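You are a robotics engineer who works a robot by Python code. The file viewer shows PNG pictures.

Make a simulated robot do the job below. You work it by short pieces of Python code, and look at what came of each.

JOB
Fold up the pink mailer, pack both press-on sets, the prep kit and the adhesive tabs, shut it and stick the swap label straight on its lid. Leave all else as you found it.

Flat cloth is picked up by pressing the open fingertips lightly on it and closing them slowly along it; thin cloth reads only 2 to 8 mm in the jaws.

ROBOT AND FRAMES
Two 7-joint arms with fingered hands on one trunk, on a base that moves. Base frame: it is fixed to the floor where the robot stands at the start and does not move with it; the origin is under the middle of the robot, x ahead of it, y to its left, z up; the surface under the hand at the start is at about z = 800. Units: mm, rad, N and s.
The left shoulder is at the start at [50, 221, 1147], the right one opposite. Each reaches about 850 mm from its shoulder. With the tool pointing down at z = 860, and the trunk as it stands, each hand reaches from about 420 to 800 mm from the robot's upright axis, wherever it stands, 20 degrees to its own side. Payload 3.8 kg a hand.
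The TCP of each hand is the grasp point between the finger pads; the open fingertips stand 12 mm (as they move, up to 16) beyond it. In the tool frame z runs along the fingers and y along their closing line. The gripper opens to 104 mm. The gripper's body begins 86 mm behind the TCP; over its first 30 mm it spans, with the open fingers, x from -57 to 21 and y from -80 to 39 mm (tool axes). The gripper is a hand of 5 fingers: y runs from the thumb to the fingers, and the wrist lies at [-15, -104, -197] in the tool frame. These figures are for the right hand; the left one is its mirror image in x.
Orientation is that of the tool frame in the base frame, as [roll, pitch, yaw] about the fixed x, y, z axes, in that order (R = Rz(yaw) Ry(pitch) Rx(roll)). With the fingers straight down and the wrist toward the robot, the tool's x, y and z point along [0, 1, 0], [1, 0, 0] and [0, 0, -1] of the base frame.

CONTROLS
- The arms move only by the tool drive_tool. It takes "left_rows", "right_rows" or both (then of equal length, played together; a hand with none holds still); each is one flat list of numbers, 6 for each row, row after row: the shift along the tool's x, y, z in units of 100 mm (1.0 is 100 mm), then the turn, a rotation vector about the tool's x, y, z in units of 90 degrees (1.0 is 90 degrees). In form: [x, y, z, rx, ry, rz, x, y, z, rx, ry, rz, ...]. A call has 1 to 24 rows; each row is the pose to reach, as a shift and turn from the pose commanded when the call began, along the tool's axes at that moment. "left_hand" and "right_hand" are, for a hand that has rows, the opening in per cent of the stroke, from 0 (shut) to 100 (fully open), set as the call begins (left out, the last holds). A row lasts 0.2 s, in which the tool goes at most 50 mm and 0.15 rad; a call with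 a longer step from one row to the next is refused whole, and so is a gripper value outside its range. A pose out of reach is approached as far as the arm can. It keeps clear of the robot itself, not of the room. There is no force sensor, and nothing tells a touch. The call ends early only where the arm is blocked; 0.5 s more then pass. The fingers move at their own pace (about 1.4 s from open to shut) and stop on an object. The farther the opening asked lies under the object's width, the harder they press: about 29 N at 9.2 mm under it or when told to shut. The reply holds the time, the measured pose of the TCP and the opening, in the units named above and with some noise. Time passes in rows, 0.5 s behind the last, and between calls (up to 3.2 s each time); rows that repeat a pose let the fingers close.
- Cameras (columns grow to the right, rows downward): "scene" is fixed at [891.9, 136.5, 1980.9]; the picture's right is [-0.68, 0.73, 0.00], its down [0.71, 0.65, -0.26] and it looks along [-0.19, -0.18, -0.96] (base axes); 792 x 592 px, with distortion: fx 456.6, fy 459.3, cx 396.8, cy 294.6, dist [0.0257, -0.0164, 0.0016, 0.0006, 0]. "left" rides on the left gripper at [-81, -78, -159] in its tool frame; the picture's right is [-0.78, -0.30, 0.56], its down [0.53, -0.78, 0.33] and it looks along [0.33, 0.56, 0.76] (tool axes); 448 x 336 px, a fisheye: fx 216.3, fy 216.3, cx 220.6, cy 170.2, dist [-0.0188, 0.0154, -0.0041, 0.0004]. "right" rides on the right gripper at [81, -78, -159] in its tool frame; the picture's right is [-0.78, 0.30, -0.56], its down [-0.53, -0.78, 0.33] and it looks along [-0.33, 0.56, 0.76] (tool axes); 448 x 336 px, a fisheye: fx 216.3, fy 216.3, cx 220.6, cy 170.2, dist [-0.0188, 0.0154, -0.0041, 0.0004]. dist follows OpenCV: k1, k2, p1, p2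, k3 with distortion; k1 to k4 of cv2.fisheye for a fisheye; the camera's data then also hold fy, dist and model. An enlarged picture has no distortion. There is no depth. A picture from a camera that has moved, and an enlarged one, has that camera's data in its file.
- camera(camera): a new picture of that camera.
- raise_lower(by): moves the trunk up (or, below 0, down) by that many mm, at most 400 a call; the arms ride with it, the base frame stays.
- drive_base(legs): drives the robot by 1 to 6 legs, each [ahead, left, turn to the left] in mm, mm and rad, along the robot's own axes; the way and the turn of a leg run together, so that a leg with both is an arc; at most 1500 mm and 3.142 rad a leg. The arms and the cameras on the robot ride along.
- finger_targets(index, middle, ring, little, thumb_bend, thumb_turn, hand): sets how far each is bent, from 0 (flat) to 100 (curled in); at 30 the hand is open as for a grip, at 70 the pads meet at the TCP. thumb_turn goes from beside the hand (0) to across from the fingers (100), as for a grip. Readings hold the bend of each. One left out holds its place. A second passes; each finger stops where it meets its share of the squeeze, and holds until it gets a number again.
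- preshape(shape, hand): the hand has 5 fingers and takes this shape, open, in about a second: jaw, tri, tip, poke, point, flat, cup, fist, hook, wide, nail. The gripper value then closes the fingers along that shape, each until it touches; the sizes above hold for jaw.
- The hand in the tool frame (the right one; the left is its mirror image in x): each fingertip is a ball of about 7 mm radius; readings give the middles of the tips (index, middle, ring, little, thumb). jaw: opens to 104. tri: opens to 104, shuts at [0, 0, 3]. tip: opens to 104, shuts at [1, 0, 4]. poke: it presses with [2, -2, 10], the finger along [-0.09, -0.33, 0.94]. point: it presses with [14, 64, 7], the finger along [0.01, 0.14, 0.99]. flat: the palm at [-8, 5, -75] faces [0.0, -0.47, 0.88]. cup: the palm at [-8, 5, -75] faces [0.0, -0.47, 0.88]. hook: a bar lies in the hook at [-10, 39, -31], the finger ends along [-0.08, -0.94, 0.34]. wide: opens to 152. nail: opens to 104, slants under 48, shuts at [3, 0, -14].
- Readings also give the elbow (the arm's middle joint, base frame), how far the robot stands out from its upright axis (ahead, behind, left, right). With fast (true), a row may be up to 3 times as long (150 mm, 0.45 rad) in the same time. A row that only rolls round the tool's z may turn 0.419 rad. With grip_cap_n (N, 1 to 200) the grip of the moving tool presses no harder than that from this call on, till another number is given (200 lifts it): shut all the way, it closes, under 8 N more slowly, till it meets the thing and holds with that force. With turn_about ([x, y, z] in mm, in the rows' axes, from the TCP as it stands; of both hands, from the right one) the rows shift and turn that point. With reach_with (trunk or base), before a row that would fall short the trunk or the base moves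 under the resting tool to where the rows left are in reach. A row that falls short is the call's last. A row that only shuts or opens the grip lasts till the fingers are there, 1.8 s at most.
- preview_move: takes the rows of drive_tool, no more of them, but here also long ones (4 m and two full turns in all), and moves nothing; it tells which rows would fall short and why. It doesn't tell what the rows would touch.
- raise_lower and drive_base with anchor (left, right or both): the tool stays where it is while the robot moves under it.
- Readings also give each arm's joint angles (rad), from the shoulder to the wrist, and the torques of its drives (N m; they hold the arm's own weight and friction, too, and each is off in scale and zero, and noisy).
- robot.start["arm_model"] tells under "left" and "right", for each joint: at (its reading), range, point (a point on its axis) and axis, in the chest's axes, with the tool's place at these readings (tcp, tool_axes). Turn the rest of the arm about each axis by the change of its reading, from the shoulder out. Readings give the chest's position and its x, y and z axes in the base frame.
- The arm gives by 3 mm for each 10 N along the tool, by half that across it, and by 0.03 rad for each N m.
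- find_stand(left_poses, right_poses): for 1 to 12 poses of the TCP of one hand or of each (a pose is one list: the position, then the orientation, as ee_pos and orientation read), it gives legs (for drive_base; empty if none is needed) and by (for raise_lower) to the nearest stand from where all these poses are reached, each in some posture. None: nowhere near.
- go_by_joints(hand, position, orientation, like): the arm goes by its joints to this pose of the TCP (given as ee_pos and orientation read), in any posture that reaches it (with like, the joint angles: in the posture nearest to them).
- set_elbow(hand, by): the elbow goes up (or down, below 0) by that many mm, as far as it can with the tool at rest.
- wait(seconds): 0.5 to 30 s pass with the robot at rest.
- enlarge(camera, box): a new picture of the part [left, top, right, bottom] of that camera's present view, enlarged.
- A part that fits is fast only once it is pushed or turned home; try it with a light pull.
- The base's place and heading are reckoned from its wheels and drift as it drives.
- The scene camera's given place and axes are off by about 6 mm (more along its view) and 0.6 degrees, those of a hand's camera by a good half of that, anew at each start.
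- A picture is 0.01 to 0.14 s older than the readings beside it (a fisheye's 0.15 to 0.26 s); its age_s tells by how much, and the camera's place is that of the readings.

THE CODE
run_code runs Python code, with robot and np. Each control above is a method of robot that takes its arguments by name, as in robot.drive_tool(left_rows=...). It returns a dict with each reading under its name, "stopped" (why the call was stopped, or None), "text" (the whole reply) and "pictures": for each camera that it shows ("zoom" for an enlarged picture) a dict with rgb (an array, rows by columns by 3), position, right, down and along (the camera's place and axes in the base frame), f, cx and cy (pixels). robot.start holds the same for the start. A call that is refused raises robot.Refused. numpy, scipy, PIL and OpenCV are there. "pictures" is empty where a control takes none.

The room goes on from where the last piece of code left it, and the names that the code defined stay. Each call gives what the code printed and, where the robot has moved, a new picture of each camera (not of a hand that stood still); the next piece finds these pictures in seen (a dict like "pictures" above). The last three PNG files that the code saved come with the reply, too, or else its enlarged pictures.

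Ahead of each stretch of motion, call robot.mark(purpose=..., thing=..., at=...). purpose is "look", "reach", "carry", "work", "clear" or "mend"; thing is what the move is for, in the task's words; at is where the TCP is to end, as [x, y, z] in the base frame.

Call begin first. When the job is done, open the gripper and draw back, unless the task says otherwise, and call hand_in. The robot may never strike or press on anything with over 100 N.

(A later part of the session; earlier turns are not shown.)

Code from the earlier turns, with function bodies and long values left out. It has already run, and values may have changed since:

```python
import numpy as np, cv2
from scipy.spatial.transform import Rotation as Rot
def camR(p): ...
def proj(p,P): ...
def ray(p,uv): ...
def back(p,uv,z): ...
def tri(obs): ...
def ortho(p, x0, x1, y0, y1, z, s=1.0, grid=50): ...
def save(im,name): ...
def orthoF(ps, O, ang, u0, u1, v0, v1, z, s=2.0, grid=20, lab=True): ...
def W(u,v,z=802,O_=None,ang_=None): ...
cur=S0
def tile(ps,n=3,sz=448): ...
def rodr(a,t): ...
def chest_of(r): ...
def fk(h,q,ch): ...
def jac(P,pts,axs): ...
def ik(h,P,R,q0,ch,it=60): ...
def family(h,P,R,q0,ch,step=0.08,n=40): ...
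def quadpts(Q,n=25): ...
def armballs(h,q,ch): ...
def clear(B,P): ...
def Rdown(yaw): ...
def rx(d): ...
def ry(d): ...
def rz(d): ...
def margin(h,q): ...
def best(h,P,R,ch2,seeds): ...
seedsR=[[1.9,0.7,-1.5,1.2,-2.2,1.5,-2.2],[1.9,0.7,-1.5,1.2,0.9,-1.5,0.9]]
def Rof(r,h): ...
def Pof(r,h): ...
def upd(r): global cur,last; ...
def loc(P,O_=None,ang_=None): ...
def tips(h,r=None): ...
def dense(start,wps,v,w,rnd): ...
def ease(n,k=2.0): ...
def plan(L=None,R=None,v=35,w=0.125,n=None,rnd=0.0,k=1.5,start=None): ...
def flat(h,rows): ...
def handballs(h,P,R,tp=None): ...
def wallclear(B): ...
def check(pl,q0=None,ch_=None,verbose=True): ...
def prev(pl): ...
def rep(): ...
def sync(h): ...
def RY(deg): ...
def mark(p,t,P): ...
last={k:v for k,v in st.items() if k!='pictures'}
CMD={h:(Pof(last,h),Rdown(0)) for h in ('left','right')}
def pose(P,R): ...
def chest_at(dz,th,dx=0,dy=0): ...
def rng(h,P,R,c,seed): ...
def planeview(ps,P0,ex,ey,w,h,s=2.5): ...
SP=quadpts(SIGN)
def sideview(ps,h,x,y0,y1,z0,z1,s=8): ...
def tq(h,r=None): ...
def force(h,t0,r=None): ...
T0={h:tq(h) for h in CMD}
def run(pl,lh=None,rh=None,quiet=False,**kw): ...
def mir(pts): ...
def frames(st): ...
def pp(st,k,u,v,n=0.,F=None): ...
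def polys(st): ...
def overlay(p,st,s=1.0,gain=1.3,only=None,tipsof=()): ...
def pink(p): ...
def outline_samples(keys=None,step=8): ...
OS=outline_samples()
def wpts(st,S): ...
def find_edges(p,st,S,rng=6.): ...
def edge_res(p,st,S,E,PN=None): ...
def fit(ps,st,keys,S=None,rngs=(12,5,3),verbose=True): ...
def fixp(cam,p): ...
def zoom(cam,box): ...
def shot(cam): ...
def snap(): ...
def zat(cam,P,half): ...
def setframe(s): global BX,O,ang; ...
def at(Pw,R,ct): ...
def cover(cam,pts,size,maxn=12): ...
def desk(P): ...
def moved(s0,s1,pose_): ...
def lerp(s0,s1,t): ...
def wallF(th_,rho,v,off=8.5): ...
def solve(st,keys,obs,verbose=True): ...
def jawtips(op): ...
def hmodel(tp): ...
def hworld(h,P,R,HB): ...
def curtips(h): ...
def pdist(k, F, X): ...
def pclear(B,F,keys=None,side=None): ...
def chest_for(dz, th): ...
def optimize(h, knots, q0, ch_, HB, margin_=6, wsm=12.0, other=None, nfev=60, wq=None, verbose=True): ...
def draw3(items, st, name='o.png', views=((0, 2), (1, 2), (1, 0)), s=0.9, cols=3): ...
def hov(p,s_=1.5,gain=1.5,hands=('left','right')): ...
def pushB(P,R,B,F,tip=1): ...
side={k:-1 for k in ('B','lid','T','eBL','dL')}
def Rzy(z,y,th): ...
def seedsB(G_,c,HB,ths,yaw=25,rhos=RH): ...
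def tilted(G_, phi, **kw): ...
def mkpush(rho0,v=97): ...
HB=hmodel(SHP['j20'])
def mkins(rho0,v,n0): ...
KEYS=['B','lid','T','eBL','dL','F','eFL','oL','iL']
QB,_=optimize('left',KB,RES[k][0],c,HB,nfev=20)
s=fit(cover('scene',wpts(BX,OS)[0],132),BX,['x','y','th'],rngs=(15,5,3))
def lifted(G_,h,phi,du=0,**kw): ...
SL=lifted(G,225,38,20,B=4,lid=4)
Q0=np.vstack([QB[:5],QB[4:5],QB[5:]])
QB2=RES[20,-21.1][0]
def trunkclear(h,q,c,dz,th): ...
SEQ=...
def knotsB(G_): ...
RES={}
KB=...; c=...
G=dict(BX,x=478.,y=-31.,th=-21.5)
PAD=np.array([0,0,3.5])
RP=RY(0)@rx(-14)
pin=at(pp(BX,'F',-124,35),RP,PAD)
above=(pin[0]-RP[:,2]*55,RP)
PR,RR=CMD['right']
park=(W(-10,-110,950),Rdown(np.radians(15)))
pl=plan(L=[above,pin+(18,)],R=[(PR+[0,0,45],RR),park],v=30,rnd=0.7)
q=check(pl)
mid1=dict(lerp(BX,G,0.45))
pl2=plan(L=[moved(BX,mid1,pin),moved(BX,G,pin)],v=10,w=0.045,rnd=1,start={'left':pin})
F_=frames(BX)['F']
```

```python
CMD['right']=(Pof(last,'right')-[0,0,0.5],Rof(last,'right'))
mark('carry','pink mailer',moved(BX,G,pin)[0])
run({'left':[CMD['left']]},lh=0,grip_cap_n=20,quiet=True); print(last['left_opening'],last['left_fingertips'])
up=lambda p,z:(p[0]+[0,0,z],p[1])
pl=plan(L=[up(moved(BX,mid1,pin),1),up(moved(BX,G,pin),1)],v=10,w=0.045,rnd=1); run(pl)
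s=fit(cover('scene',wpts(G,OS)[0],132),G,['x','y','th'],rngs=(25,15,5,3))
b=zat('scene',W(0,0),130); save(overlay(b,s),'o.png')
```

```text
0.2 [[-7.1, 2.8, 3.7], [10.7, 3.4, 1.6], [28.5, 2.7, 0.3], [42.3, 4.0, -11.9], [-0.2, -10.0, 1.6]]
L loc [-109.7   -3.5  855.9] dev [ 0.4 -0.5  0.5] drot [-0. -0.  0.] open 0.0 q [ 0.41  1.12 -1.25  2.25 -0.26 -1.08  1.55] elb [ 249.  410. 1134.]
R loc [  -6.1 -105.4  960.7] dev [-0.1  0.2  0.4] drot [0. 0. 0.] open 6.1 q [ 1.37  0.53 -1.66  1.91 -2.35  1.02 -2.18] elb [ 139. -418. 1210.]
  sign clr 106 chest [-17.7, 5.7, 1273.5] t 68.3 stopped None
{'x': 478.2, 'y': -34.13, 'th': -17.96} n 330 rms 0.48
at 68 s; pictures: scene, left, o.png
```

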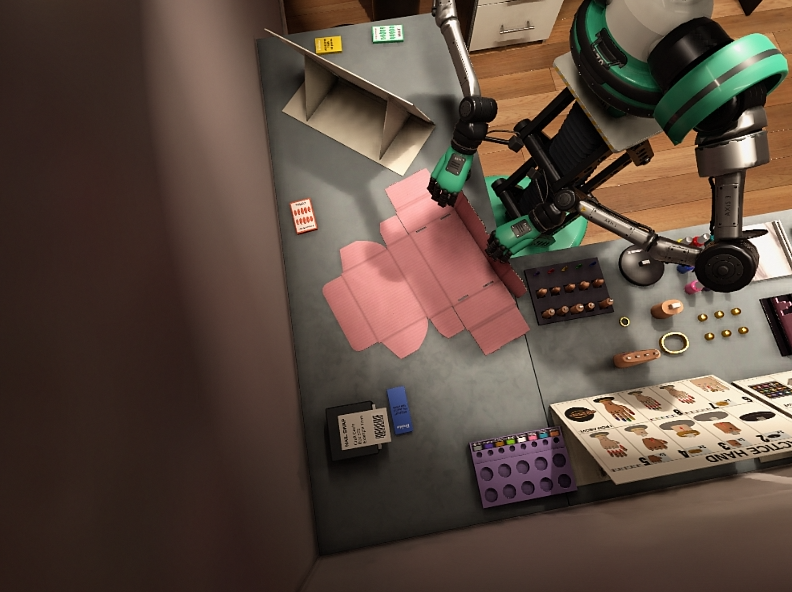

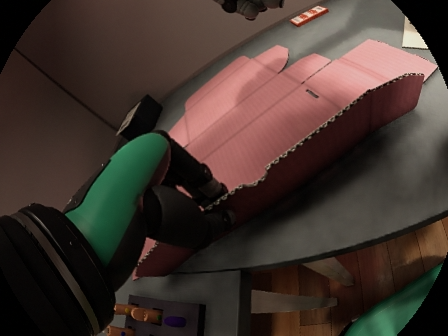

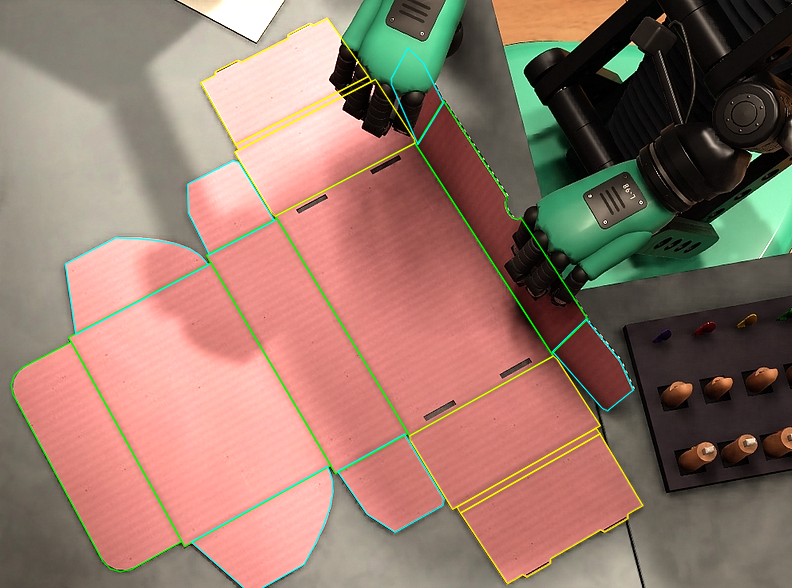

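```python
setframe(s)
PL,RLc=CMD['left']
pl=plan(L=[(PL,RLc),(PL-RLc[:,2]*45,RLc),(W(-60,120,965),RY(-25)@rx(-10))],v=30,rnd=0.6)
pl['left']=[CMD['left']]*2+pl['left']; check(pl)
mark('reach','pink mailer back wall',pl['left'][-1][0]); run(pl,lh=100,grip_cap_n=200)
r=upd(robot.raise_lower(by=-90,anchor='both')); rep(); print(r['text'][-300:])
c=chest_of(last); KB=knotsB(BX); QB,cost=optimize('left',KB,RES[-22.,20,-21.1][0],c,HB,nfev=60)
```

```text
n 9 errL 0.0 margL 0.10 errR 0.0 margR 0.52 | hands 67 sign 106 wall 335 
  qL [ 0.63  1.63 -1.08  2.33  0.61 -0.49  0.86] [ 219.  466. 1272.] 
  qR [ 1.37  0.53 -1.66  1.91 -2.35  1.02 -2.17] [ 139. -421. 1207.]
L loc [-59.9 120.2 965.9] dev [0.1 0.2 0.9] drot [ 0.2 -0.1 -0.1] open 97.4 q [ 0.64  1.62 -1.09  2.33  0.62 -0.51  0.85] elb [ 217.  463. 1272.]
R loc [-29.7 -91.3 960.6] dev [0.1 0.3 0.3] drot [0. 0. 0.] open 6.1 q [ 1.37  0.53 -1.66  1.91 -2.35  1.02 -2.18] elb [ 139. -418. 1210.]
  sign clr 106 chest [-17.7, 5.7, 1274.0] t 75.4 stopped None
L loc [-60.3 120.4 966.2] dev [-0.3  0.4  1.2] drot [ 0.2 -0.2  0.2] open 97.4 q [ 0.79  1.85 -0.91  2.5   1.03 -0.55  0.68] elb [ 198.  471. 1235.]
R loc [-30.3 -92.9 961.6] dev [-0.5 -1.4  1.3] drot [-0.1 -0.1 -0.1] open 6.1 q [ 1.54  0.56 -1.51  2.05 -2.18  1.2  -2.2 ] elb [ 155. -436. 1148.]
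  sign clr 88 chest [1.1, -0.1, 1185.3] t 77.5 stopped None
0.08]
right_elbow: [155.2, -436.0, 1147.7]
trunk travel left (down, up): [-255.0, 202.0]
robot x, y, heading: [2.6, 0.9, -0.368]
stands out: [494.0, 345.0, 582.0, 405.0]
chest position: [1.1, -0.1, 1185.3]
chest axes: [[0.9285, -0.3559, -0.1055], [0.3579, 0.9338, -0.0001], [0.0985, -0.0376, 0.9944]]
cost 36
0 maxres 0.1 q [ 1.12  0.72 -0.74  0.35  2.33 -1.6   0.95] y [ 0.4  -0.29 -0.87] z [ 0.09 -0.93  0.35] elb [ 376.  283. 1077.]
1 maxres 0.1 q [ 1.12  0.68 -0.74  0.35  2.33 -1.62  0.93] y [ 0.39 -0.33 -0.86] z [ 0.03 -0.93  0.37] elb [ 379.  271. 1074.]
2 maxres 0.3 q [ 1.13  0.64 -0.75  0.35  2.33 -1.63  0.9 ] y [ 0.4  -0.36 -0.84] z [-0.03 -0.92  0.38] elb [ 380.  261. 1071.]
3 maxres 1.3 q [ 1.14  0.61 -0.75  0.37  2.34 -1.65  0.83] y [ 0.45 -0.4  -0.8 ] z [-0.11 -0.91  0.39] elb [ 382.  253. 1071.]
4 maxres 0.6 q [ 1.13  0.61 -0.75  0.38  2.34 -1.65  0.71] y [ 0.53 -0.4  -0.75] z [-0.19 -0.92  0.35] elb [ 382.  252. 1070.]
5 maxres 0.3 q [ 1.11  0.62 -0.75  0.41  2.32 -1.65  0.53] y [ 0.62 -0.4  -0.68] z [-0.3  -0.92  0.26] elb [ 379.  255. 1065.]
6 maxres 0.1 q [ 1.07  0.64 -0.77  0.46  2.29 -1.67  0.32] y [ 0.69 -0.42 -0.59] z [-0.43 -0.89  0.14] elb [ 375.  261. 1059.]
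7 maxres 0.1 q [ 1.06  0.68 -0.79  0.56  2.25 -1.73  0.12] y [ 0.71 -0.52 -0.47] z [-0.59 -0.81 -0.01] elb [ 372.  273. 1059.]
8 maxres 0.0 q [ 1.05  0.72 -0.81  0.65  2.19 -1.78 -0.06] y [ 0.7  -0.61 -0.38] z [-0.7  -0.7  -0.17] elb [ 369.  285. 1061.]
9 maxres 0.0 q [ 1.05  0.75 -0.83  0.75  2.12 -1.8  -0.22] y [ 0.65 -0.69 -0.32] z [-0.76 -0.57 -0.32] elb [ 366.  294. 1064.]
10 maxres 0.0 q [ 1.05  0.78 -0.85  0.84  2.04 -1.8  -0.35] y [ 0.58 -0.76 -0.28] z [-0.78 -0.43 -0.46] elb [ 364.  302. 1066.]
11 maxres 0.3 q [ 1.04  0.81 -0.87  0.93  1.96 -1.8  -0.47] y [ 0.5  -0.83 -0.27] z [-0.77 -0.28 -0.57] elb [ 362.  308. 1067.]
12 maxres 0.7 q [ 1.04  0.82 -0.9   1.02  1.88 -1.78 -0.58] y [ 0.41 -0.87 -0.27] z [-0.73 -0.14 -0.66] elb [ 360.  312. 1068.]
13 maxres 1.4 q [ 1.03  0.84 -0.92  1.09  1.81 -1.76 -0.68] y [ 0.32 -0.91 -0.28] z [-0.68 -0.01 -0.74] elb [ 358.  316. 1068.]
at 78 s; pictures: scene, left
```

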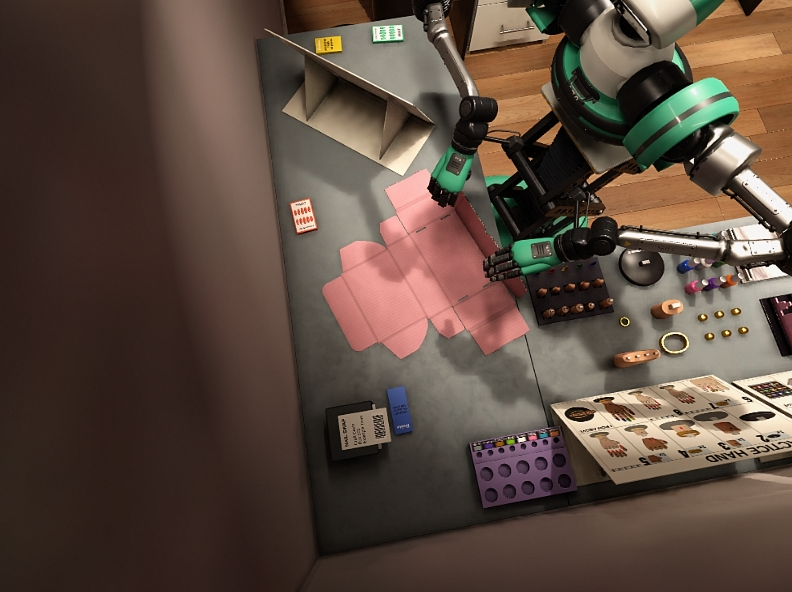

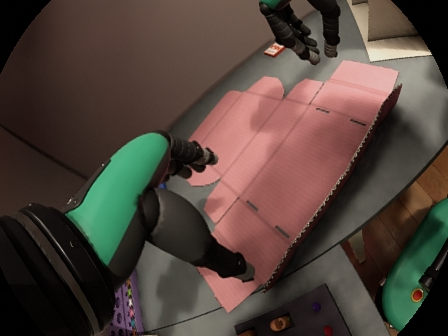

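```python
def jpath(h,Q,c=None,per=0.10):
    c=c or chest_of(last); out=[]
    for a,b in zip(Q[:-1],Q[1:]):
        a,b=np.array(a),np.array(b); n=max(1,int(np.ceil(abs(b-a).max()/per)))
        for t in np.arange(1,n+1)/n: out.append(fk(h,a+(b-a)*t,c)[:2])
    return out
def fkoff(h):
    P,R,_,_=fk(h,last[h+'_joint angles'],chest_of(last)); return Pof(last,h)-P, np.degrees(Rot.from_matrix(Rof(last,h)@R.T).as_rotvec())
print(fkoff('left'),fkoff('right'))
POST=quadpts(np.array([[610,400,800],[696,512,1065],[356,765,1065],[270,653,800.]]))
q0=np.array(last['left_joint angles']); qm=0.5*(q0+QB[0])+[0.1,0,0,0,0,0,0]
wl=jpath('left',[q0,qm,QB[0]])
NOT=np.array([-2.7,6.1,7.4]); RN=RY(55)
top=lambda t,dz=0:at(W(-74.5-73*np.cos(np.radians(t)),-45,802.5+73*np.sin(np.radians(t))+dz),RN,NOT)
pl=plan(L=wl,R=[top(76,50),top(76,14)],v=40,w=0.14,rnd=0.5); q=check(pl)
for P,R in pl['left'][::3]:
    B=hworld('left',P,R,HB); print(loc(P).round(),'low %.0f'%(B[:,2]-B[:,3]).min(),'panel %.0f'%pclear(B,frames(BX)).min(),'post %.0f'%clear(B,POST))
print(clear(armballs('left',q['left'],c),POST)); prev(pl)
```

```text
(array([-0.11,  0.31, -0.09]), array([-0.06, -0.04,  0.13])) (array([-0.9 , -0.17, -0.38]), array([-0.03, -0.01,  0.09]))
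n 21 errL 0.0 margL 0.05 errR 0.1 margR 0.39 | hands 114 sign 80 wall 161 
  qL [ 1.1   0.7  -0.58  0.35  2.18 -1.62  0.97] [ 376.  281. 1074.] 
  qR [ 1.43  0.51 -1.63  2.1  -2.25  1.   -2.43] [ 160. -424. 1115.]
[-50. 128. 967.] low 947 panel 78 post 346
[ 29. 194. 979.] low 964 panel 121 post 283
[ 85. 238. 990.] low 972 panel 180 post 231
[ 123.  256. 1002.] low 959 panel 188 post 188
[141. 253. 988.] low 923 panel 156 post 142
[151. 238. 977.] low 895 panel 121 post 106
[155. 219. 970.] low 880 panel 87 post 83
67.03767190560897
PREVIEW every row is in reach
left fingertips at the last pose, as now bent (base frame): [[712.0, 94.0, 921.0], [697.0, 94.0, 914.0], [682.0, 98.0, 907.0], [671.0, 117.0, 897.0], [673.0, 141.0, 1020.0]]
right fingertips at the last pose, as now bent (base frame): [[375.0, -39.0, 891.0], [385.0, -53.0, 891.0], [395.0, -66.0, 895.0], [406.0, -77.0, 907.0], [361.0, -57.0, 892.0]]
at 80 s; pictures: scene
```

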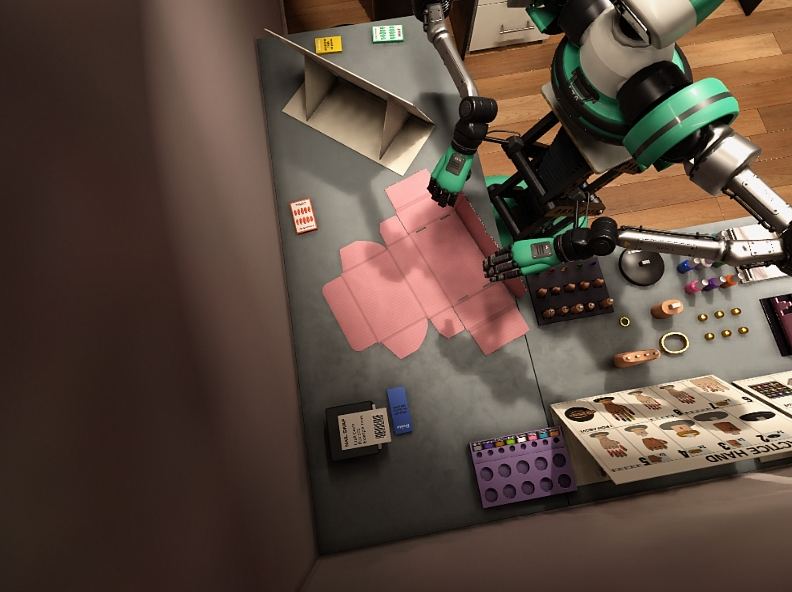

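```python
mark('reach','pink mailer back wall',pl['left'][-1][0]); run(pl)
upd(robot.finger_targets(index=20,middle=20,ring=20,little=20,hand='left')); print(last['left_fingertips'],last['left_bend'])
print(loc(tips('right')))
a=zat('right',Pof(last,'right')+[0,0,-10],40); b=zat('left',Pof(last,'right')+[0,0,-10],25)
save(np.hstack([overlay(a,BX,1.6,tipsof=('right',)),overlay(b,BX,1.6,tipsof=('right',))]),'o.png')
```

```text
L loc [155.3 211.7 966.5] dev [ 0.5  0.5 -0.8] drot [-0.2 -0.1 -0. ] open 97.4 q [ 1.09  0.7  -0.55  0.38  2.17 -1.62  0.98] elb [ 373.  286. 1070.]
R loc [-96.7 -49.3 894.8] dev [ 1.2 -0.9  0.1] drot [-0.3 -0.3  0.1] open 6.1 q [ 1.44  0.51 -1.63  2.1  -2.26  1.01 -2.42] elb [ 160. -427. 1112.]
  sign clr 81 chest [0.4, 0.7, 1183.4] t 84.5 stopped None
[[-6.9, 68.2, -1.0], [11.9, 76.8, 0.9], [29.0, 72.9, -5.0], [46.7, 64.4, -24.1], [0.2, -61.0, 1.8]] [23.0, 20.0, 20.0, 19.0, 34.0, 97.0]
[[ -96.73  -37.68  891.27]
 [ -82.18  -47.07  890.58]
 [ -67.56  -57.51  895.69]
 [ -53.47  -63.8   907.48]
 [-103.62  -58.88  892.38]]
at 86 s; pictures: scene, right, left, o.png
```

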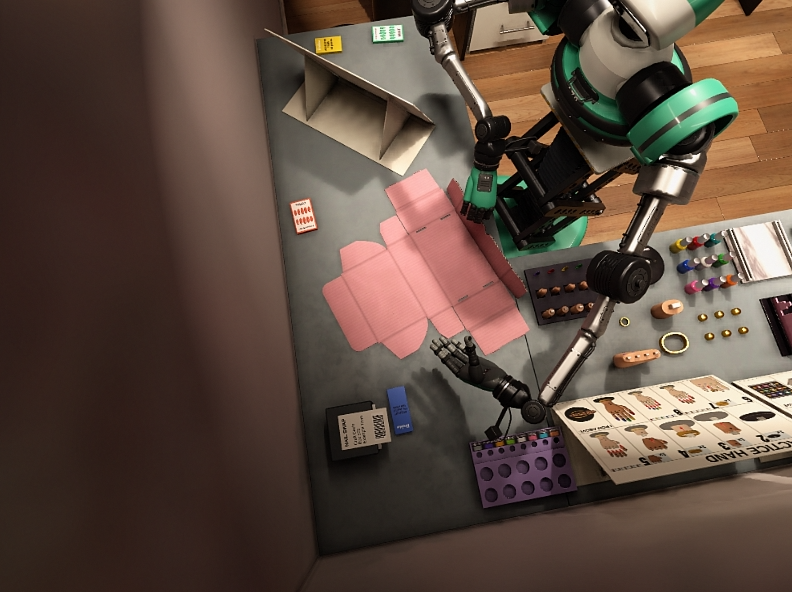

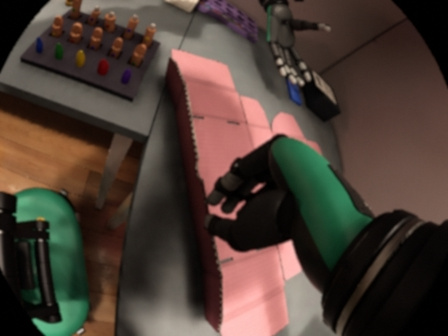

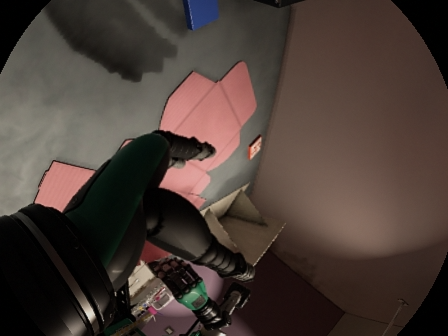

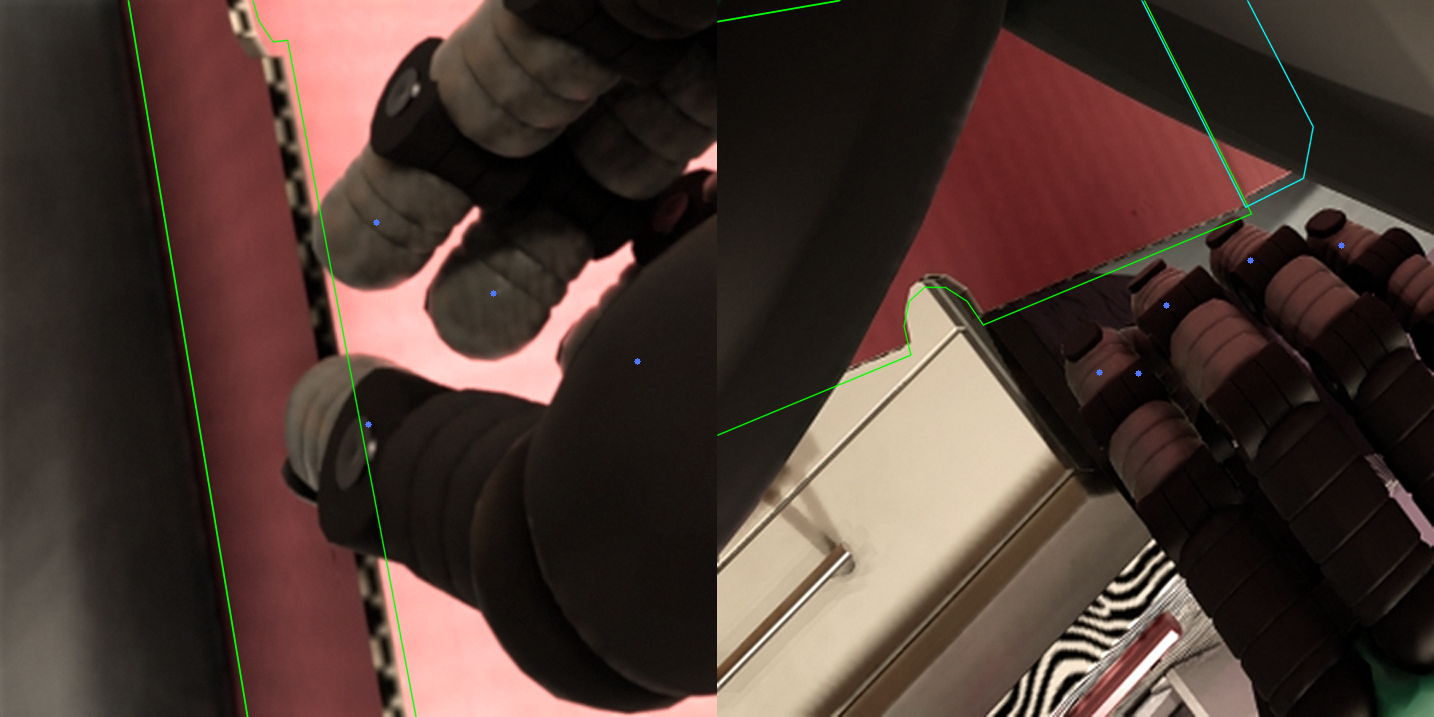

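```python
tp=np.array(last['right_fingertips']); NOT=(tp[0]+tp[1])/2+[0,0,5.3]; print(NOT)
def top(t,dz=0,du=0):
    a=np.radians(t); return at(W(-75.3-73*np.cos(a)-1.5*np.sin(a)+du,-45,802.5+73*np.sin(a)-1.5*np.cos(a)+dz),RN,NOT)
pl=plan(R=[top(76,3),top(75,-1)+(6,)]+[top(t,-1) for t in (66,56,46,36,27,20)],v=11); check(pl)
mark('work','pink mailer back wall',pl['right'][-1][0]); run(pl)
g=tilted(BX,28,B=-12,F=48,eFL=0,eFR=0)
ps=cover('scene',wpts(g,OS)[0],132); s=fit(ps,g,['x','y','z','th','pitch','B','lid'],rngs=(25,12,5))
b=zat('scene',W(40,0,850),140); save(overlay(b,s),'o.png')
```

```text
[-1.75  9.95  9.3 ]
n 10 errL 0.0 margL 0.33 errR 0.0 margR 0.32 | hands 184 sign 80 wall 174 
  qL [ 1.1   0.7  -0.56  0.36  2.16 -1.62  0.98] [ 375.  282. 1072.] 
  qR [ 1.3   0.53 -1.74  2.19 -2.52  1.01 -2.29] [ 144. -423. 1076.]
L loc [155.1 211.7 966.7] dev [ 0.3  0.5 -0.6] drot [-0.1 -0.2 -0.2] open 113.6 q [ 1.09  0.7  -0.55  0.38  2.17 -1.62  0.98] elb [ 373.  284. 1069.]
R loc [-151.3  -52.1  834.8] dev [0.2 0.1 0.4] drot [-0.3 -0.5  0.1] open 5.4 q [ 1.3   0.53 -1.74  2.19 -2.53  1.01 -2.28] elb [ 146. -424. 1074.]
  sign clr 88 chest [0.2, 0.6, 1183.4] t 87.8 stopped None
{'x': 471.59, 'y': -31.37, 'z': 823.87, 'th': -17.83, 'pitch': -19.79, 'B': -8.53, 'lid': -5.47} n 127 rms 1.46
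at 88 s; pictures: scene, right, o.png
```

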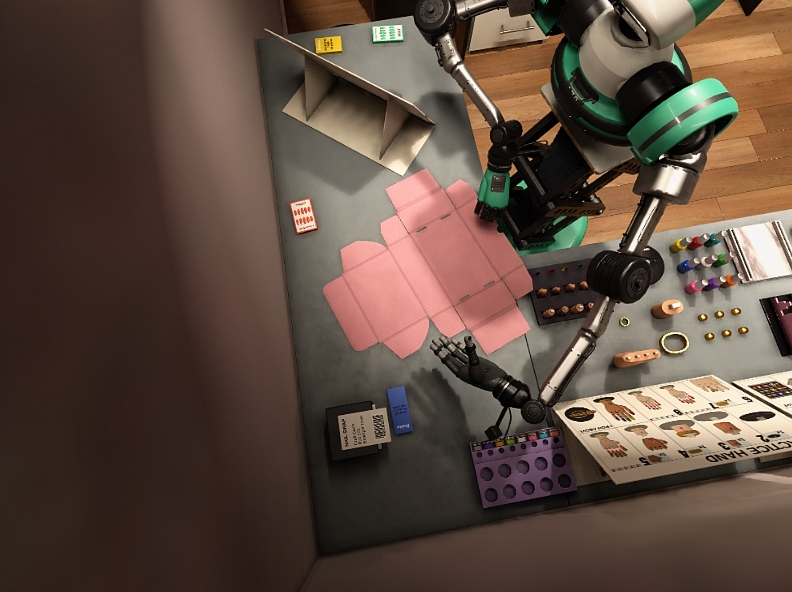

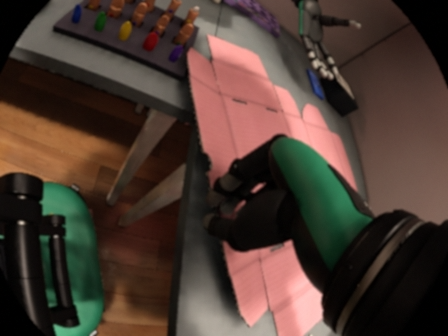

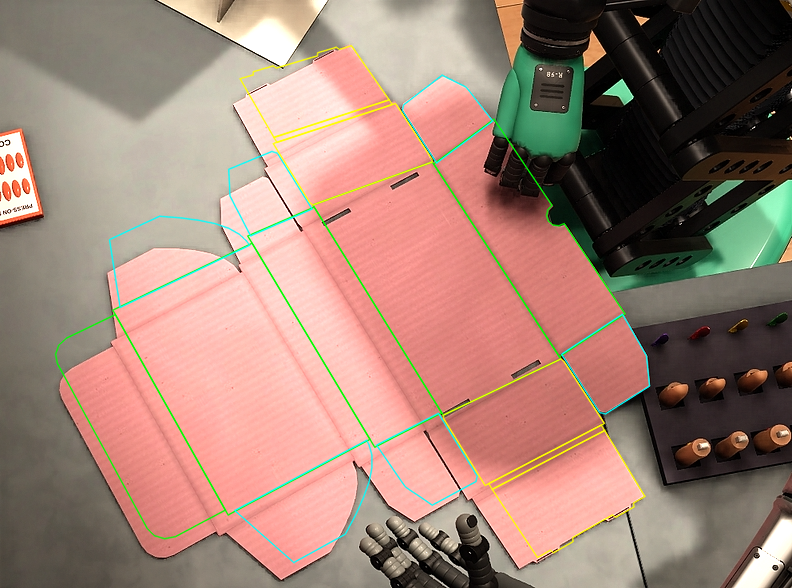

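```python
g=tilted(BX,2,B=-2,F=20,eFL=0,eFR=0,lid=0)
s=fit(ps,g,['x','y','z','th','pitch','B','lid','F','eFL','eFR'],rngs=(12,6,3))
psr=cover('right',wpts(g,OS)[0],75); s2=fit(psr,s,['x','y','z','th','pitch','B','lid','F'],rngs=(10,5,3))
a=zat('right',pp(s,'iL',70,230),45); c_=zat('left',pp(s,'eBL',110,185),60)
save(np.hstack([overlay(a,s2,1.6),overlay(c_,s,1.6)]),'o2.png'); save(overlay(b,s),'o.png')
```

```text
{'x': 476.62, 'y': -33.05, 'z': 803.41, 'th': -17.79, 'pitch': -0.58, 'B': 0.73, 'lid': -2.43, 'F': 17.01, 'eFL': 2.08, 'eFR': 0.8} n 348 rms 0.38
{'x': 475.8, 'y': -30.85, 'z': 798.0, 'th': -17.64, 'pitch': -0.27, 'B': -0.08, 'lid': -0.49, 'F': 20.79} n 179 rms 0.36
at 88 s; pictures: o2.png, o.png
```

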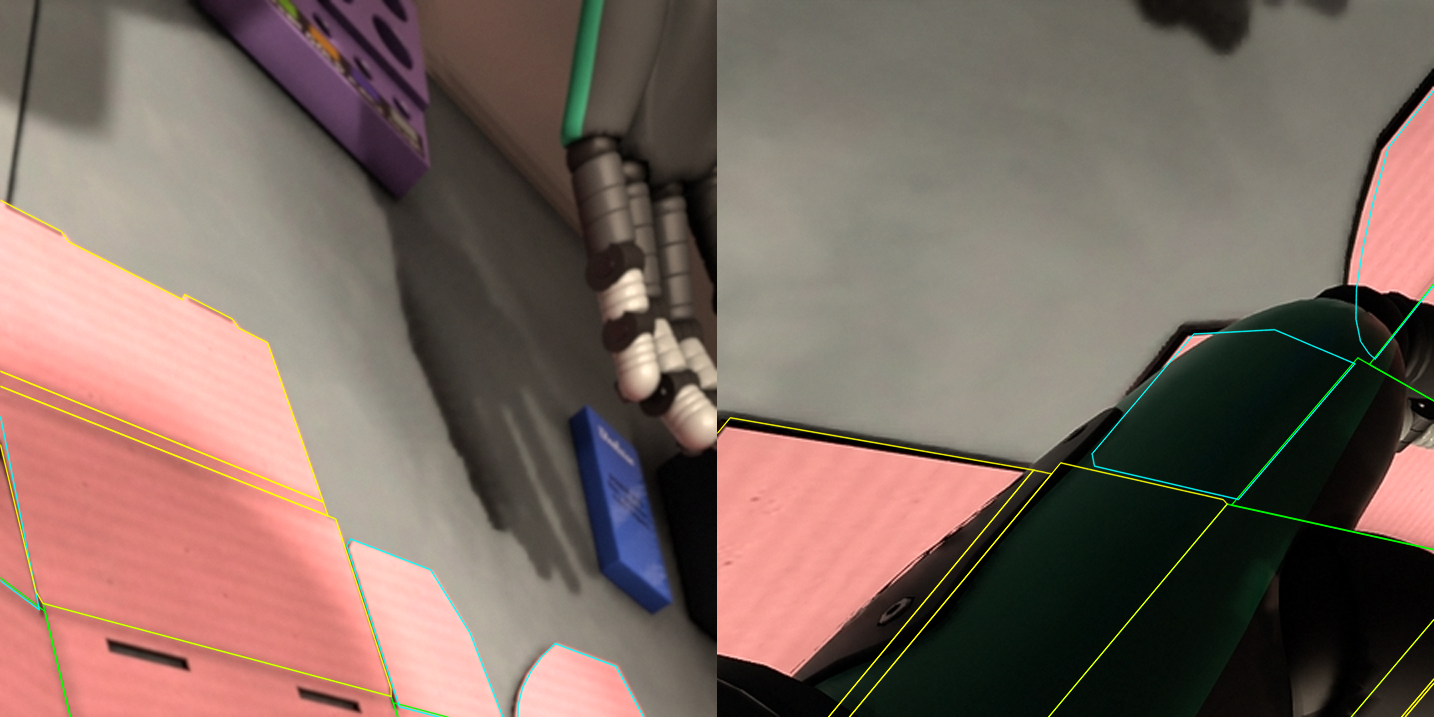

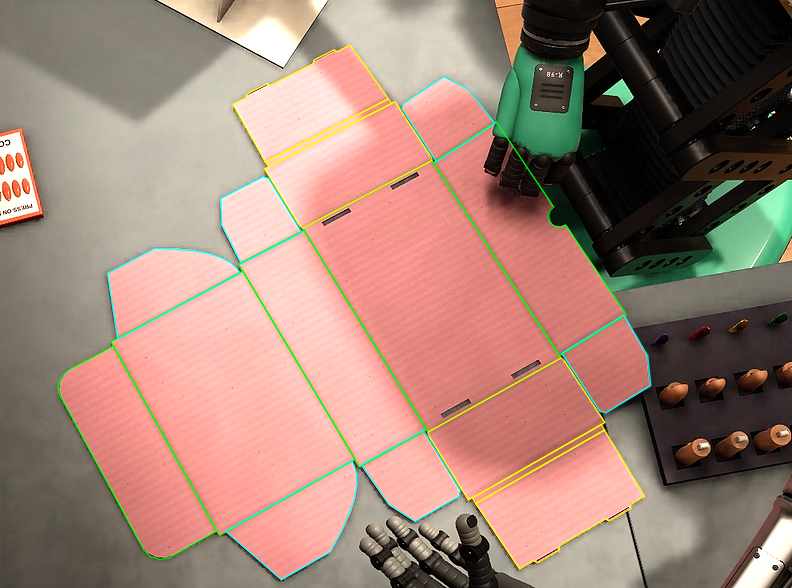

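```python
print(force('right',T0['right']),tq('right'))
pl=plan(R=[top(t,0) for t in (30,45,60,72)]+[top(76,12)],v=18); mark('mend','pink mailer front wall',pl['right'][-1][0]); run(pl); print(tq('right'))
g=dict(BX,F=60,eFL=0,eFR=0)
ps=cover('scene',wpts(g,OS)[0],132); s=fit(ps,g,['x','y','th','F','eFL','eFR'],rngs=(25,12,5,3))
b=zat('scene',W(-30,0,830),100); save(overlay(b,s),'o.png')
```

```text
[-1.45  0.11  4.94] [10.2  -1.51  5.86  2.51 -0.54 -0.19  0.02]
L loc [155.3 211.7 966.6] dev [ 0.5  0.5 -0.7] drot [-0.1 -0.1 -0.1] open 113.4 q [ 1.09  0.7  -0.55  0.38  2.17 -1.62  0.98] elb [ 373.  284. 1069.]
R loc [-101.   -53.4  894.4] dev [ 0.5 -1.3  0.1] drot [-0.3 -0.5  0.1] open 5.6 q [ 1.44  0.53 -1.64  2.12 -2.26  1.01 -2.42] elb [ 159. -426. 1115.]
  sign clr 84 chest [0.4, 0.6, 1183.4] t 89.7 stopped None
[11.38 -1.66  6.91  2.2  -0.46 -0.4   0.16]
{'x': 479.31, 'y': -34.05, 'th': -17.55, 'F': 48.31, 'eFL': -3.07, 'eFR': -3.5} n 328 rms 0.37
at 90 s; pictures: scene, right, o.png
```

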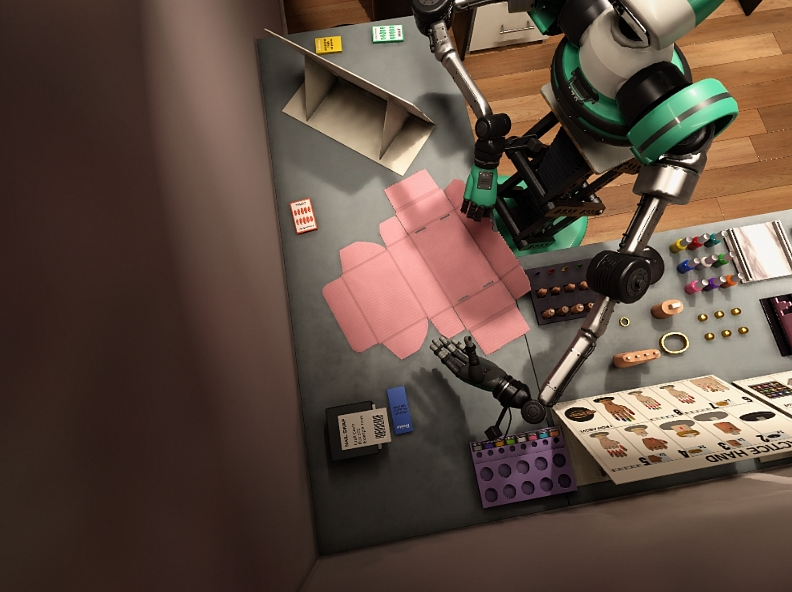

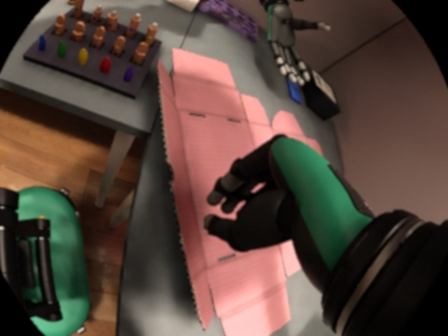

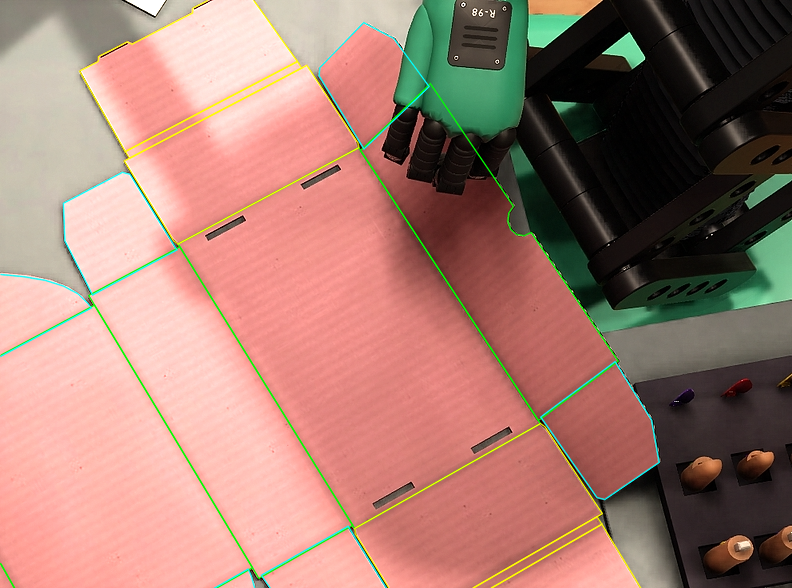

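```python
setframe(s)
RP=RY(3)@rx(-8); pin=at(W(-100,-42,846),RP,PAD)
pl=plan(R=[(W(-104,-44,905),RY(15)@rx(-4)),(W(-105,-42,885),RP),at(W(-104,-42,846),RP,PAD)+(16,)],v=25,rnd=0.6); q=check(pl)
for i in (2,len(pl['right'])-1): print(trunkclear('right',ik('right',*pl['right'][i],q['right'],c,100)[0],c,30,-21.1))
lift=[(pin[0]+[0,0,60],RY(3)@rx(-3)),(W(-70,-42,980),RY(3)@rx(5)),(W(-50,-42,1080),RY(3)@rx(12))]
pl2=plan(R=lift,start={'right':pin}); q2=check(pl2,q); print(trunkclear('right',q2['right'],c,30,-21.1))
prev({'right':pl['right'][::2]+[pin]+pl2['right']})
```

```text
n 12 errL 0.1 margL 0.32 errR 0.0 margR 0.02 | hands 126 sign 72 wall 174 
  qL [ 1.1   0.7  -0.56  0.36  2.16 -1.62  0.98] [ 375.  281. 1072.] 
  qR [ 1.25  0.23 -1.74  2.06 -2.84  1.68 -1.42] [ 190. -349. 1053.]
100.13948734399384
47.15592727162422
n 9 errL 0.1 margL 0.32 errR 0.0 margR 0.06 | hands 124 sign 69 wall 174 
  qL [ 1.1   0.7  -0.56  0.36  2.16 -1.62  0.98] [ 375.  281. 1072.] 
  qR [ 1.56  0.11 -1.13  1.75 -2.09  1.93 -1.84] [ 230. -329. 1157.]
164.21949943821616
PREVIEW every row is in reach
right fingertips at the last pose, as now bent (base frame): [[428.0, -55.0, 1074.0], [425.0, -72.0, 1074.0], [420.0, -88.0, 1078.0], [422.0, -104.0, 1090.0], [407.0, -56.0, 1080.0]]
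at 90 s; pictures: scene
```

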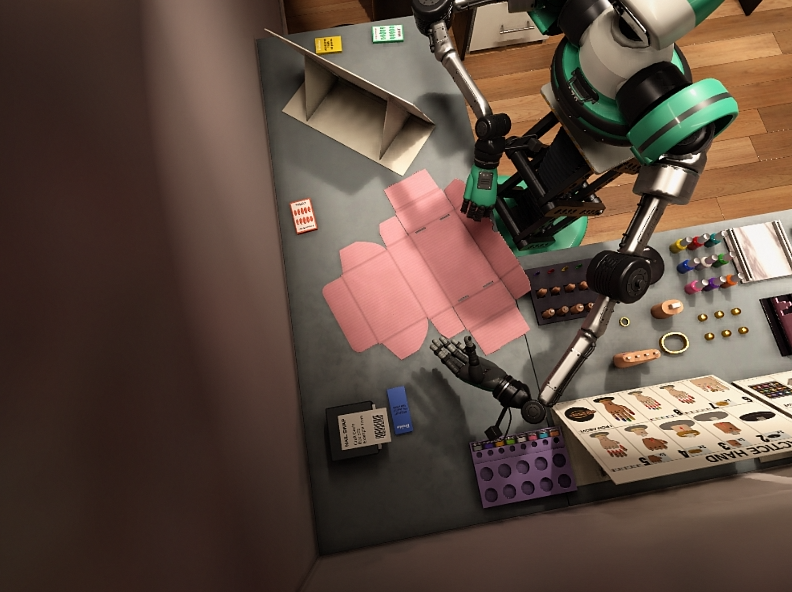

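```python
VV=-26
pin=at(W(-100,VV,846),RP,PAD)
pl=plan(R=[(W(-104,VV-8,908),RY(15)@rx(-4)),(W(-105,VV,888),RP),at(W(-104,VV,846),RP,PAD)+(16,)],v=25,rnd=0.6); check(pl)
mark('reach','pink mailer front wall',pin[0]); run(pl,rh=48)
run(plan(R=[pin],n=5),rh=0,grip_cap_n=25); print(last['right_fingertips'])
g=dict(BX,F=78); s=fit(cover('scene',wpts(g,OS)[0],132),g,['x','y','th','F'],rngs=(25,12,5,3))
mark('carry','pink mailer',W(-70,VV,980))
run(plan(R=[(pin[0]+[0,0,50],RY(3)@rx(-3)),(W(-72,VV,990),RY(3)@rx(5))],v=22,rnd=1))
b=zat('scene',W(60,0,870),150); save(b['rgb'],'o.png')
```

```text
n 12 errL 0.1 margL 0.32 errR 0.0 margR 0.04 | hands 111 sign 66 wall 174 
  qL [ 1.1   0.7  -0.56  0.36  2.16 -1.62  0.98] [ 375.  281. 1072.] 
  qR [ 1.25  0.17 -1.74  2.01 -2.83  1.69 -1.41] [ 197. -334. 1054.]
L loc [155.7 210.2 966.6] dev [ 0.5  0.5 -0.7] drot [-0.1 -0.1 -0.1] open 114.1 q [ 1.08  0.71 -0.55  0.39  2.17 -1.61  0.99] elb [ 372.  283. 1070.]
R loc [-102.3  -27.5  849. ] dev [ 2.2 -1.5 -0.5] drot [-0.2 -0.4 -0.2] open 75.2 q [ 1.42  0.13 -1.86  2.01 -2.7   1.64 -1.26] elb [ 216. -330. 1095.]
  sign clr 66 chest [1.4, -0.3, 1183.1] t 92.9 stopped None
L loc [155.2 210.2 966.9] dev [-0.1  0.5 -0.4] drot [-0.1 -0.2 -0. ] open 115.6 q [ 1.08  0.71 -0.55  0.39  2.17 -1.61  0.99] elb [ 372.  283. 1070.]
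R loc [-100.4  -25.4  853. ] dev [0.1 0.6 3.5] drot [-0.3 -0.6  0.2] open 0.0 q [ 1.42  0.13 -1.85  2.01 -2.7   1.64 -1.27] elb [ 218. -332. 1099.]
  sign clr 66 chest [0.8, -0.6, 1182.5] t 96.8 stopped None
[[8.1, 4.2, 3.2], [-12.0, 3.3, 2.9], [-26.9, 0.6, 0.2], [-43.5, 2.3, -11.9], [1.7, -9.1, 1.3]]
{'x': 474.84, 'y': -31.17, 'th': -18.23, 'F': 65.17} n 346 rms 0.49
L loc [155.8 210.3 966.5] dev [ 0.5  0.6 -0.8] drot [-0.1 -0.1 -0. ] open 115.7 q [ 1.08  0.71 -0.55  0.39  2.17 -1.62  0.99] elb [ 377.  284. 1070.]
R loc [-72.1 -25.3 990.3] dev [-0.1  0.7  0.3] drot [-0.3 -0.4 -0.2] open 0.1 q [ 1.59  0.16 -1.46  1.93 -2.19  1.72 -1.58] elb [ 227. -343. 1156.]
  sign clr 79 chest [0.7, -0.4, 1182.5] t 99.1 stopped None
at 99 s; pictures: scene, right, o.png
```

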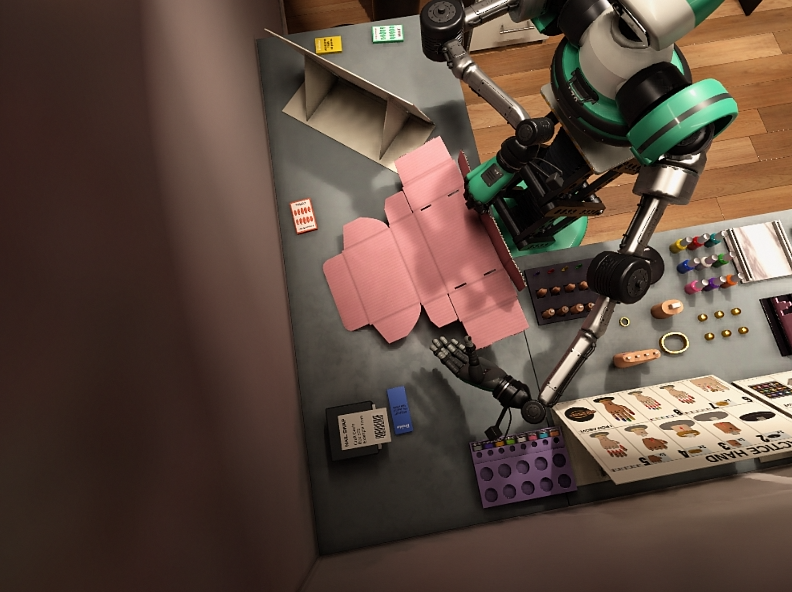

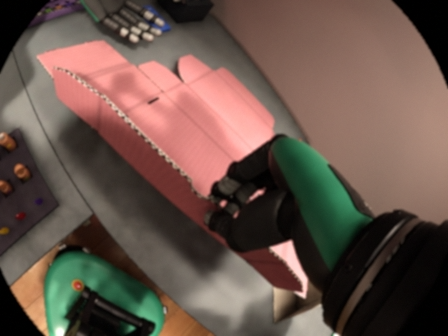

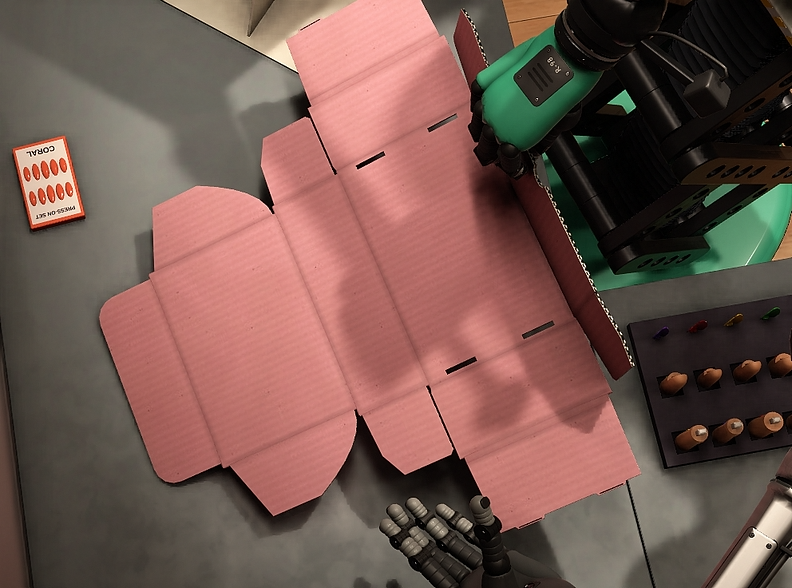

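```python
obs=[(b,(151,274),'lid',(293,-107.7)),(b,(223,466),'lid',(293,107.7)),(b,(276,516),'dL',(263.5,171.2)),(b,(197,185),'dR',(263.5,-171.2)),(b,(356,413),'B',(148,116)),(b,(273,210),'B',(148,-116)),(b,(429,388),'base',(74.5,117)),(b,(336,174),'base',(74.5,-117)),(b,(576,319),'base',(-74.5,117)),(b,(641,475),'iL',(-69,270)),(b,(287,38),'iR',(69,-270)),(b,(405,474),'eBL',(129.5,185.5)),(b,(99,318),'T',(360,-85)),(b,(166,481),'T',(360,85))]
g=lifted(BX,140,20,0,B=2,lid=2)
s=solve(g,['x','y','z','th','pitch','roll','B','lid','oL','oR'],obs)
KK=['x','y','z','th','pitch','roll','B','lid','T','oL','oR','F']
ps=cover('scene',wpts(s,OS)[0],132)+cover('right',wpts(s,OS)[0],75)+cover('left',wpts(s,OS)[0],75); s=fit(ps,s,KK,rngs=(8,5,3))
for k,u,v in (('base',-74.5,0),('base',74.5,116),('B',148,116),('lid',293,0),('T',360,0),('iL',70,270)): print(k,loc(pp(s,k,u,v)))
save(overlay(b,s),'o.png')
```

```text
{'x': 487.6, 'y': -38.0, 'z': 945.5, 'th': -27.8, 'pitch': 17.8, 'roll': 0.7, 'B': -23.5, 'lid': 23.3, 'oL': 13.1, 'oR': -2.9} res [  4.    7.1  -3.3   2.2   1.4  -0.5  -1.2  -1.6   0.3  -7.  -34.6  15.1   8.1   1.7  -2.    3.7  10.3  -4.3  -4.6  -1.6   1.4  -4.9   6.6  -0.1   2.6   0.2
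  -1.1  -0.5  -0.8   0.1   0.8   5.6  -2.7   2.3  -3.2  -0.3   6.8   6.9  -3.3 -12.4   2.6   0.3]
{'x': 484.64, 'y': -42.19, 'z': 938.75, 'th': -27.07, 'pitch': 22.5, 'roll': -0.93, 'B': -8.79, 'lid': 12.24, 'T': 4.23, 'oL': 7.8, 'oR': -6.05, 'F': 67.74} n 227 rms 0.98
base [-60.35   5.22 967.26]
base [ 93.88  96.98 908.51]
B [155.8   86.42 870.34]
lid [272.54 -50.6  824.75]
T [336.44 -61.16 807.61]
iL [121.89 247.33 926.95]
at 99 s; pictures: o.png
```

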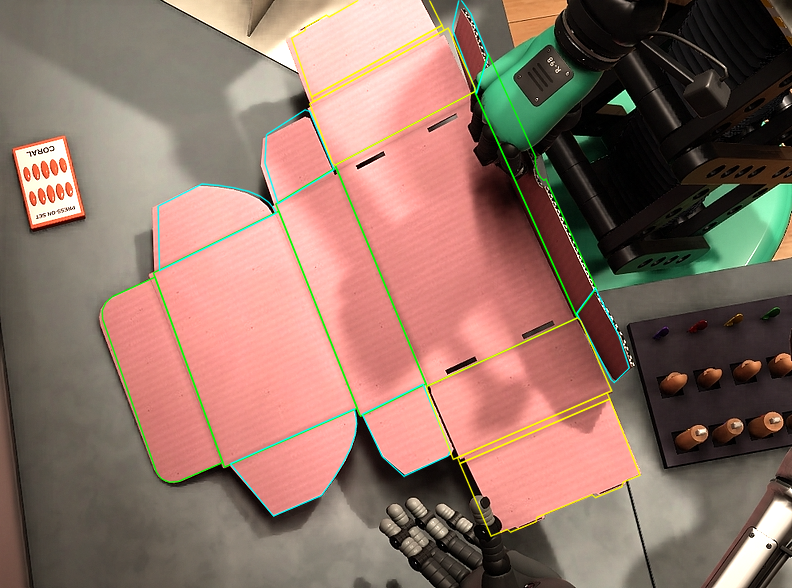

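```python
obs[3]=(b,(154,205),'dR',(263.5,-171.2))
g=lifted(BX,140,20,0,B=2,lid=2); g['th']=-27
s=solve(g,['x','y','z','th','pitch','roll','B','lid','oL','oR'],obs)
s=fit(ps,s,KK,rngs=(8,5,3))
for k,u,v in (('base',-74.5,0),('base',74.5,116),('B',148,116),('lid',293,0),('T',360,0),('iL',70,270)): print(k,loc(pp(s,k,u,v)))
save(overlay(b,s),'o.png'); save(np.hstack([overlay(cur['left'],s,2),overlay(cur['right'],s,2,1)]),'o2.png')
```

```text
{'x': 477.1, 'y': -42.8, 'z': 910.6, 'th': -26.9, 'pitch': 23.2, 'roll': -3.7, 'B': 5.8, 'lid': -1.2, 'oL': -5.2, 'oR': -1.6} res [ -0.2  -1.1   0.4   3.1   0.6  -0.5  -0.6  -0.1   0.1   1.3  -2.4   0.6   5.1  -0.2  -1.1  -4.1   2.4   0.5  -0.2   1.3  -0.1  -0.5   1.9  -0.4  -0.2  -1.1
   0.1   0.1   0.   -0.    0.1  -1.1   0.4   1.2  -0.9  -0.2   5.   -0.7  -0.4 -10.1   1.5   0.4]
{'x': 474.94, 'y': -43.11, 'z': 906.74, 'th': -26.24, 'pitch': 19.63, 'roll': -1.85, 'B': 3.14, 'lid': 0.85, 'T': 0.14, 'oL': 0.33, 'oR': 0.48, 'F': 70.8} n 436 rms 0.46
base [-70.8    0.65 931.76]
base [ 84.21  94.24 878.18]
B [153.89  83.72 857.32]
lid [275.7  -51.85 821.78]
T [339.55 -61.45 803.88]
iL [101.91 247.27 875.83]
at 99 s; pictures: o.png, o2.png
```

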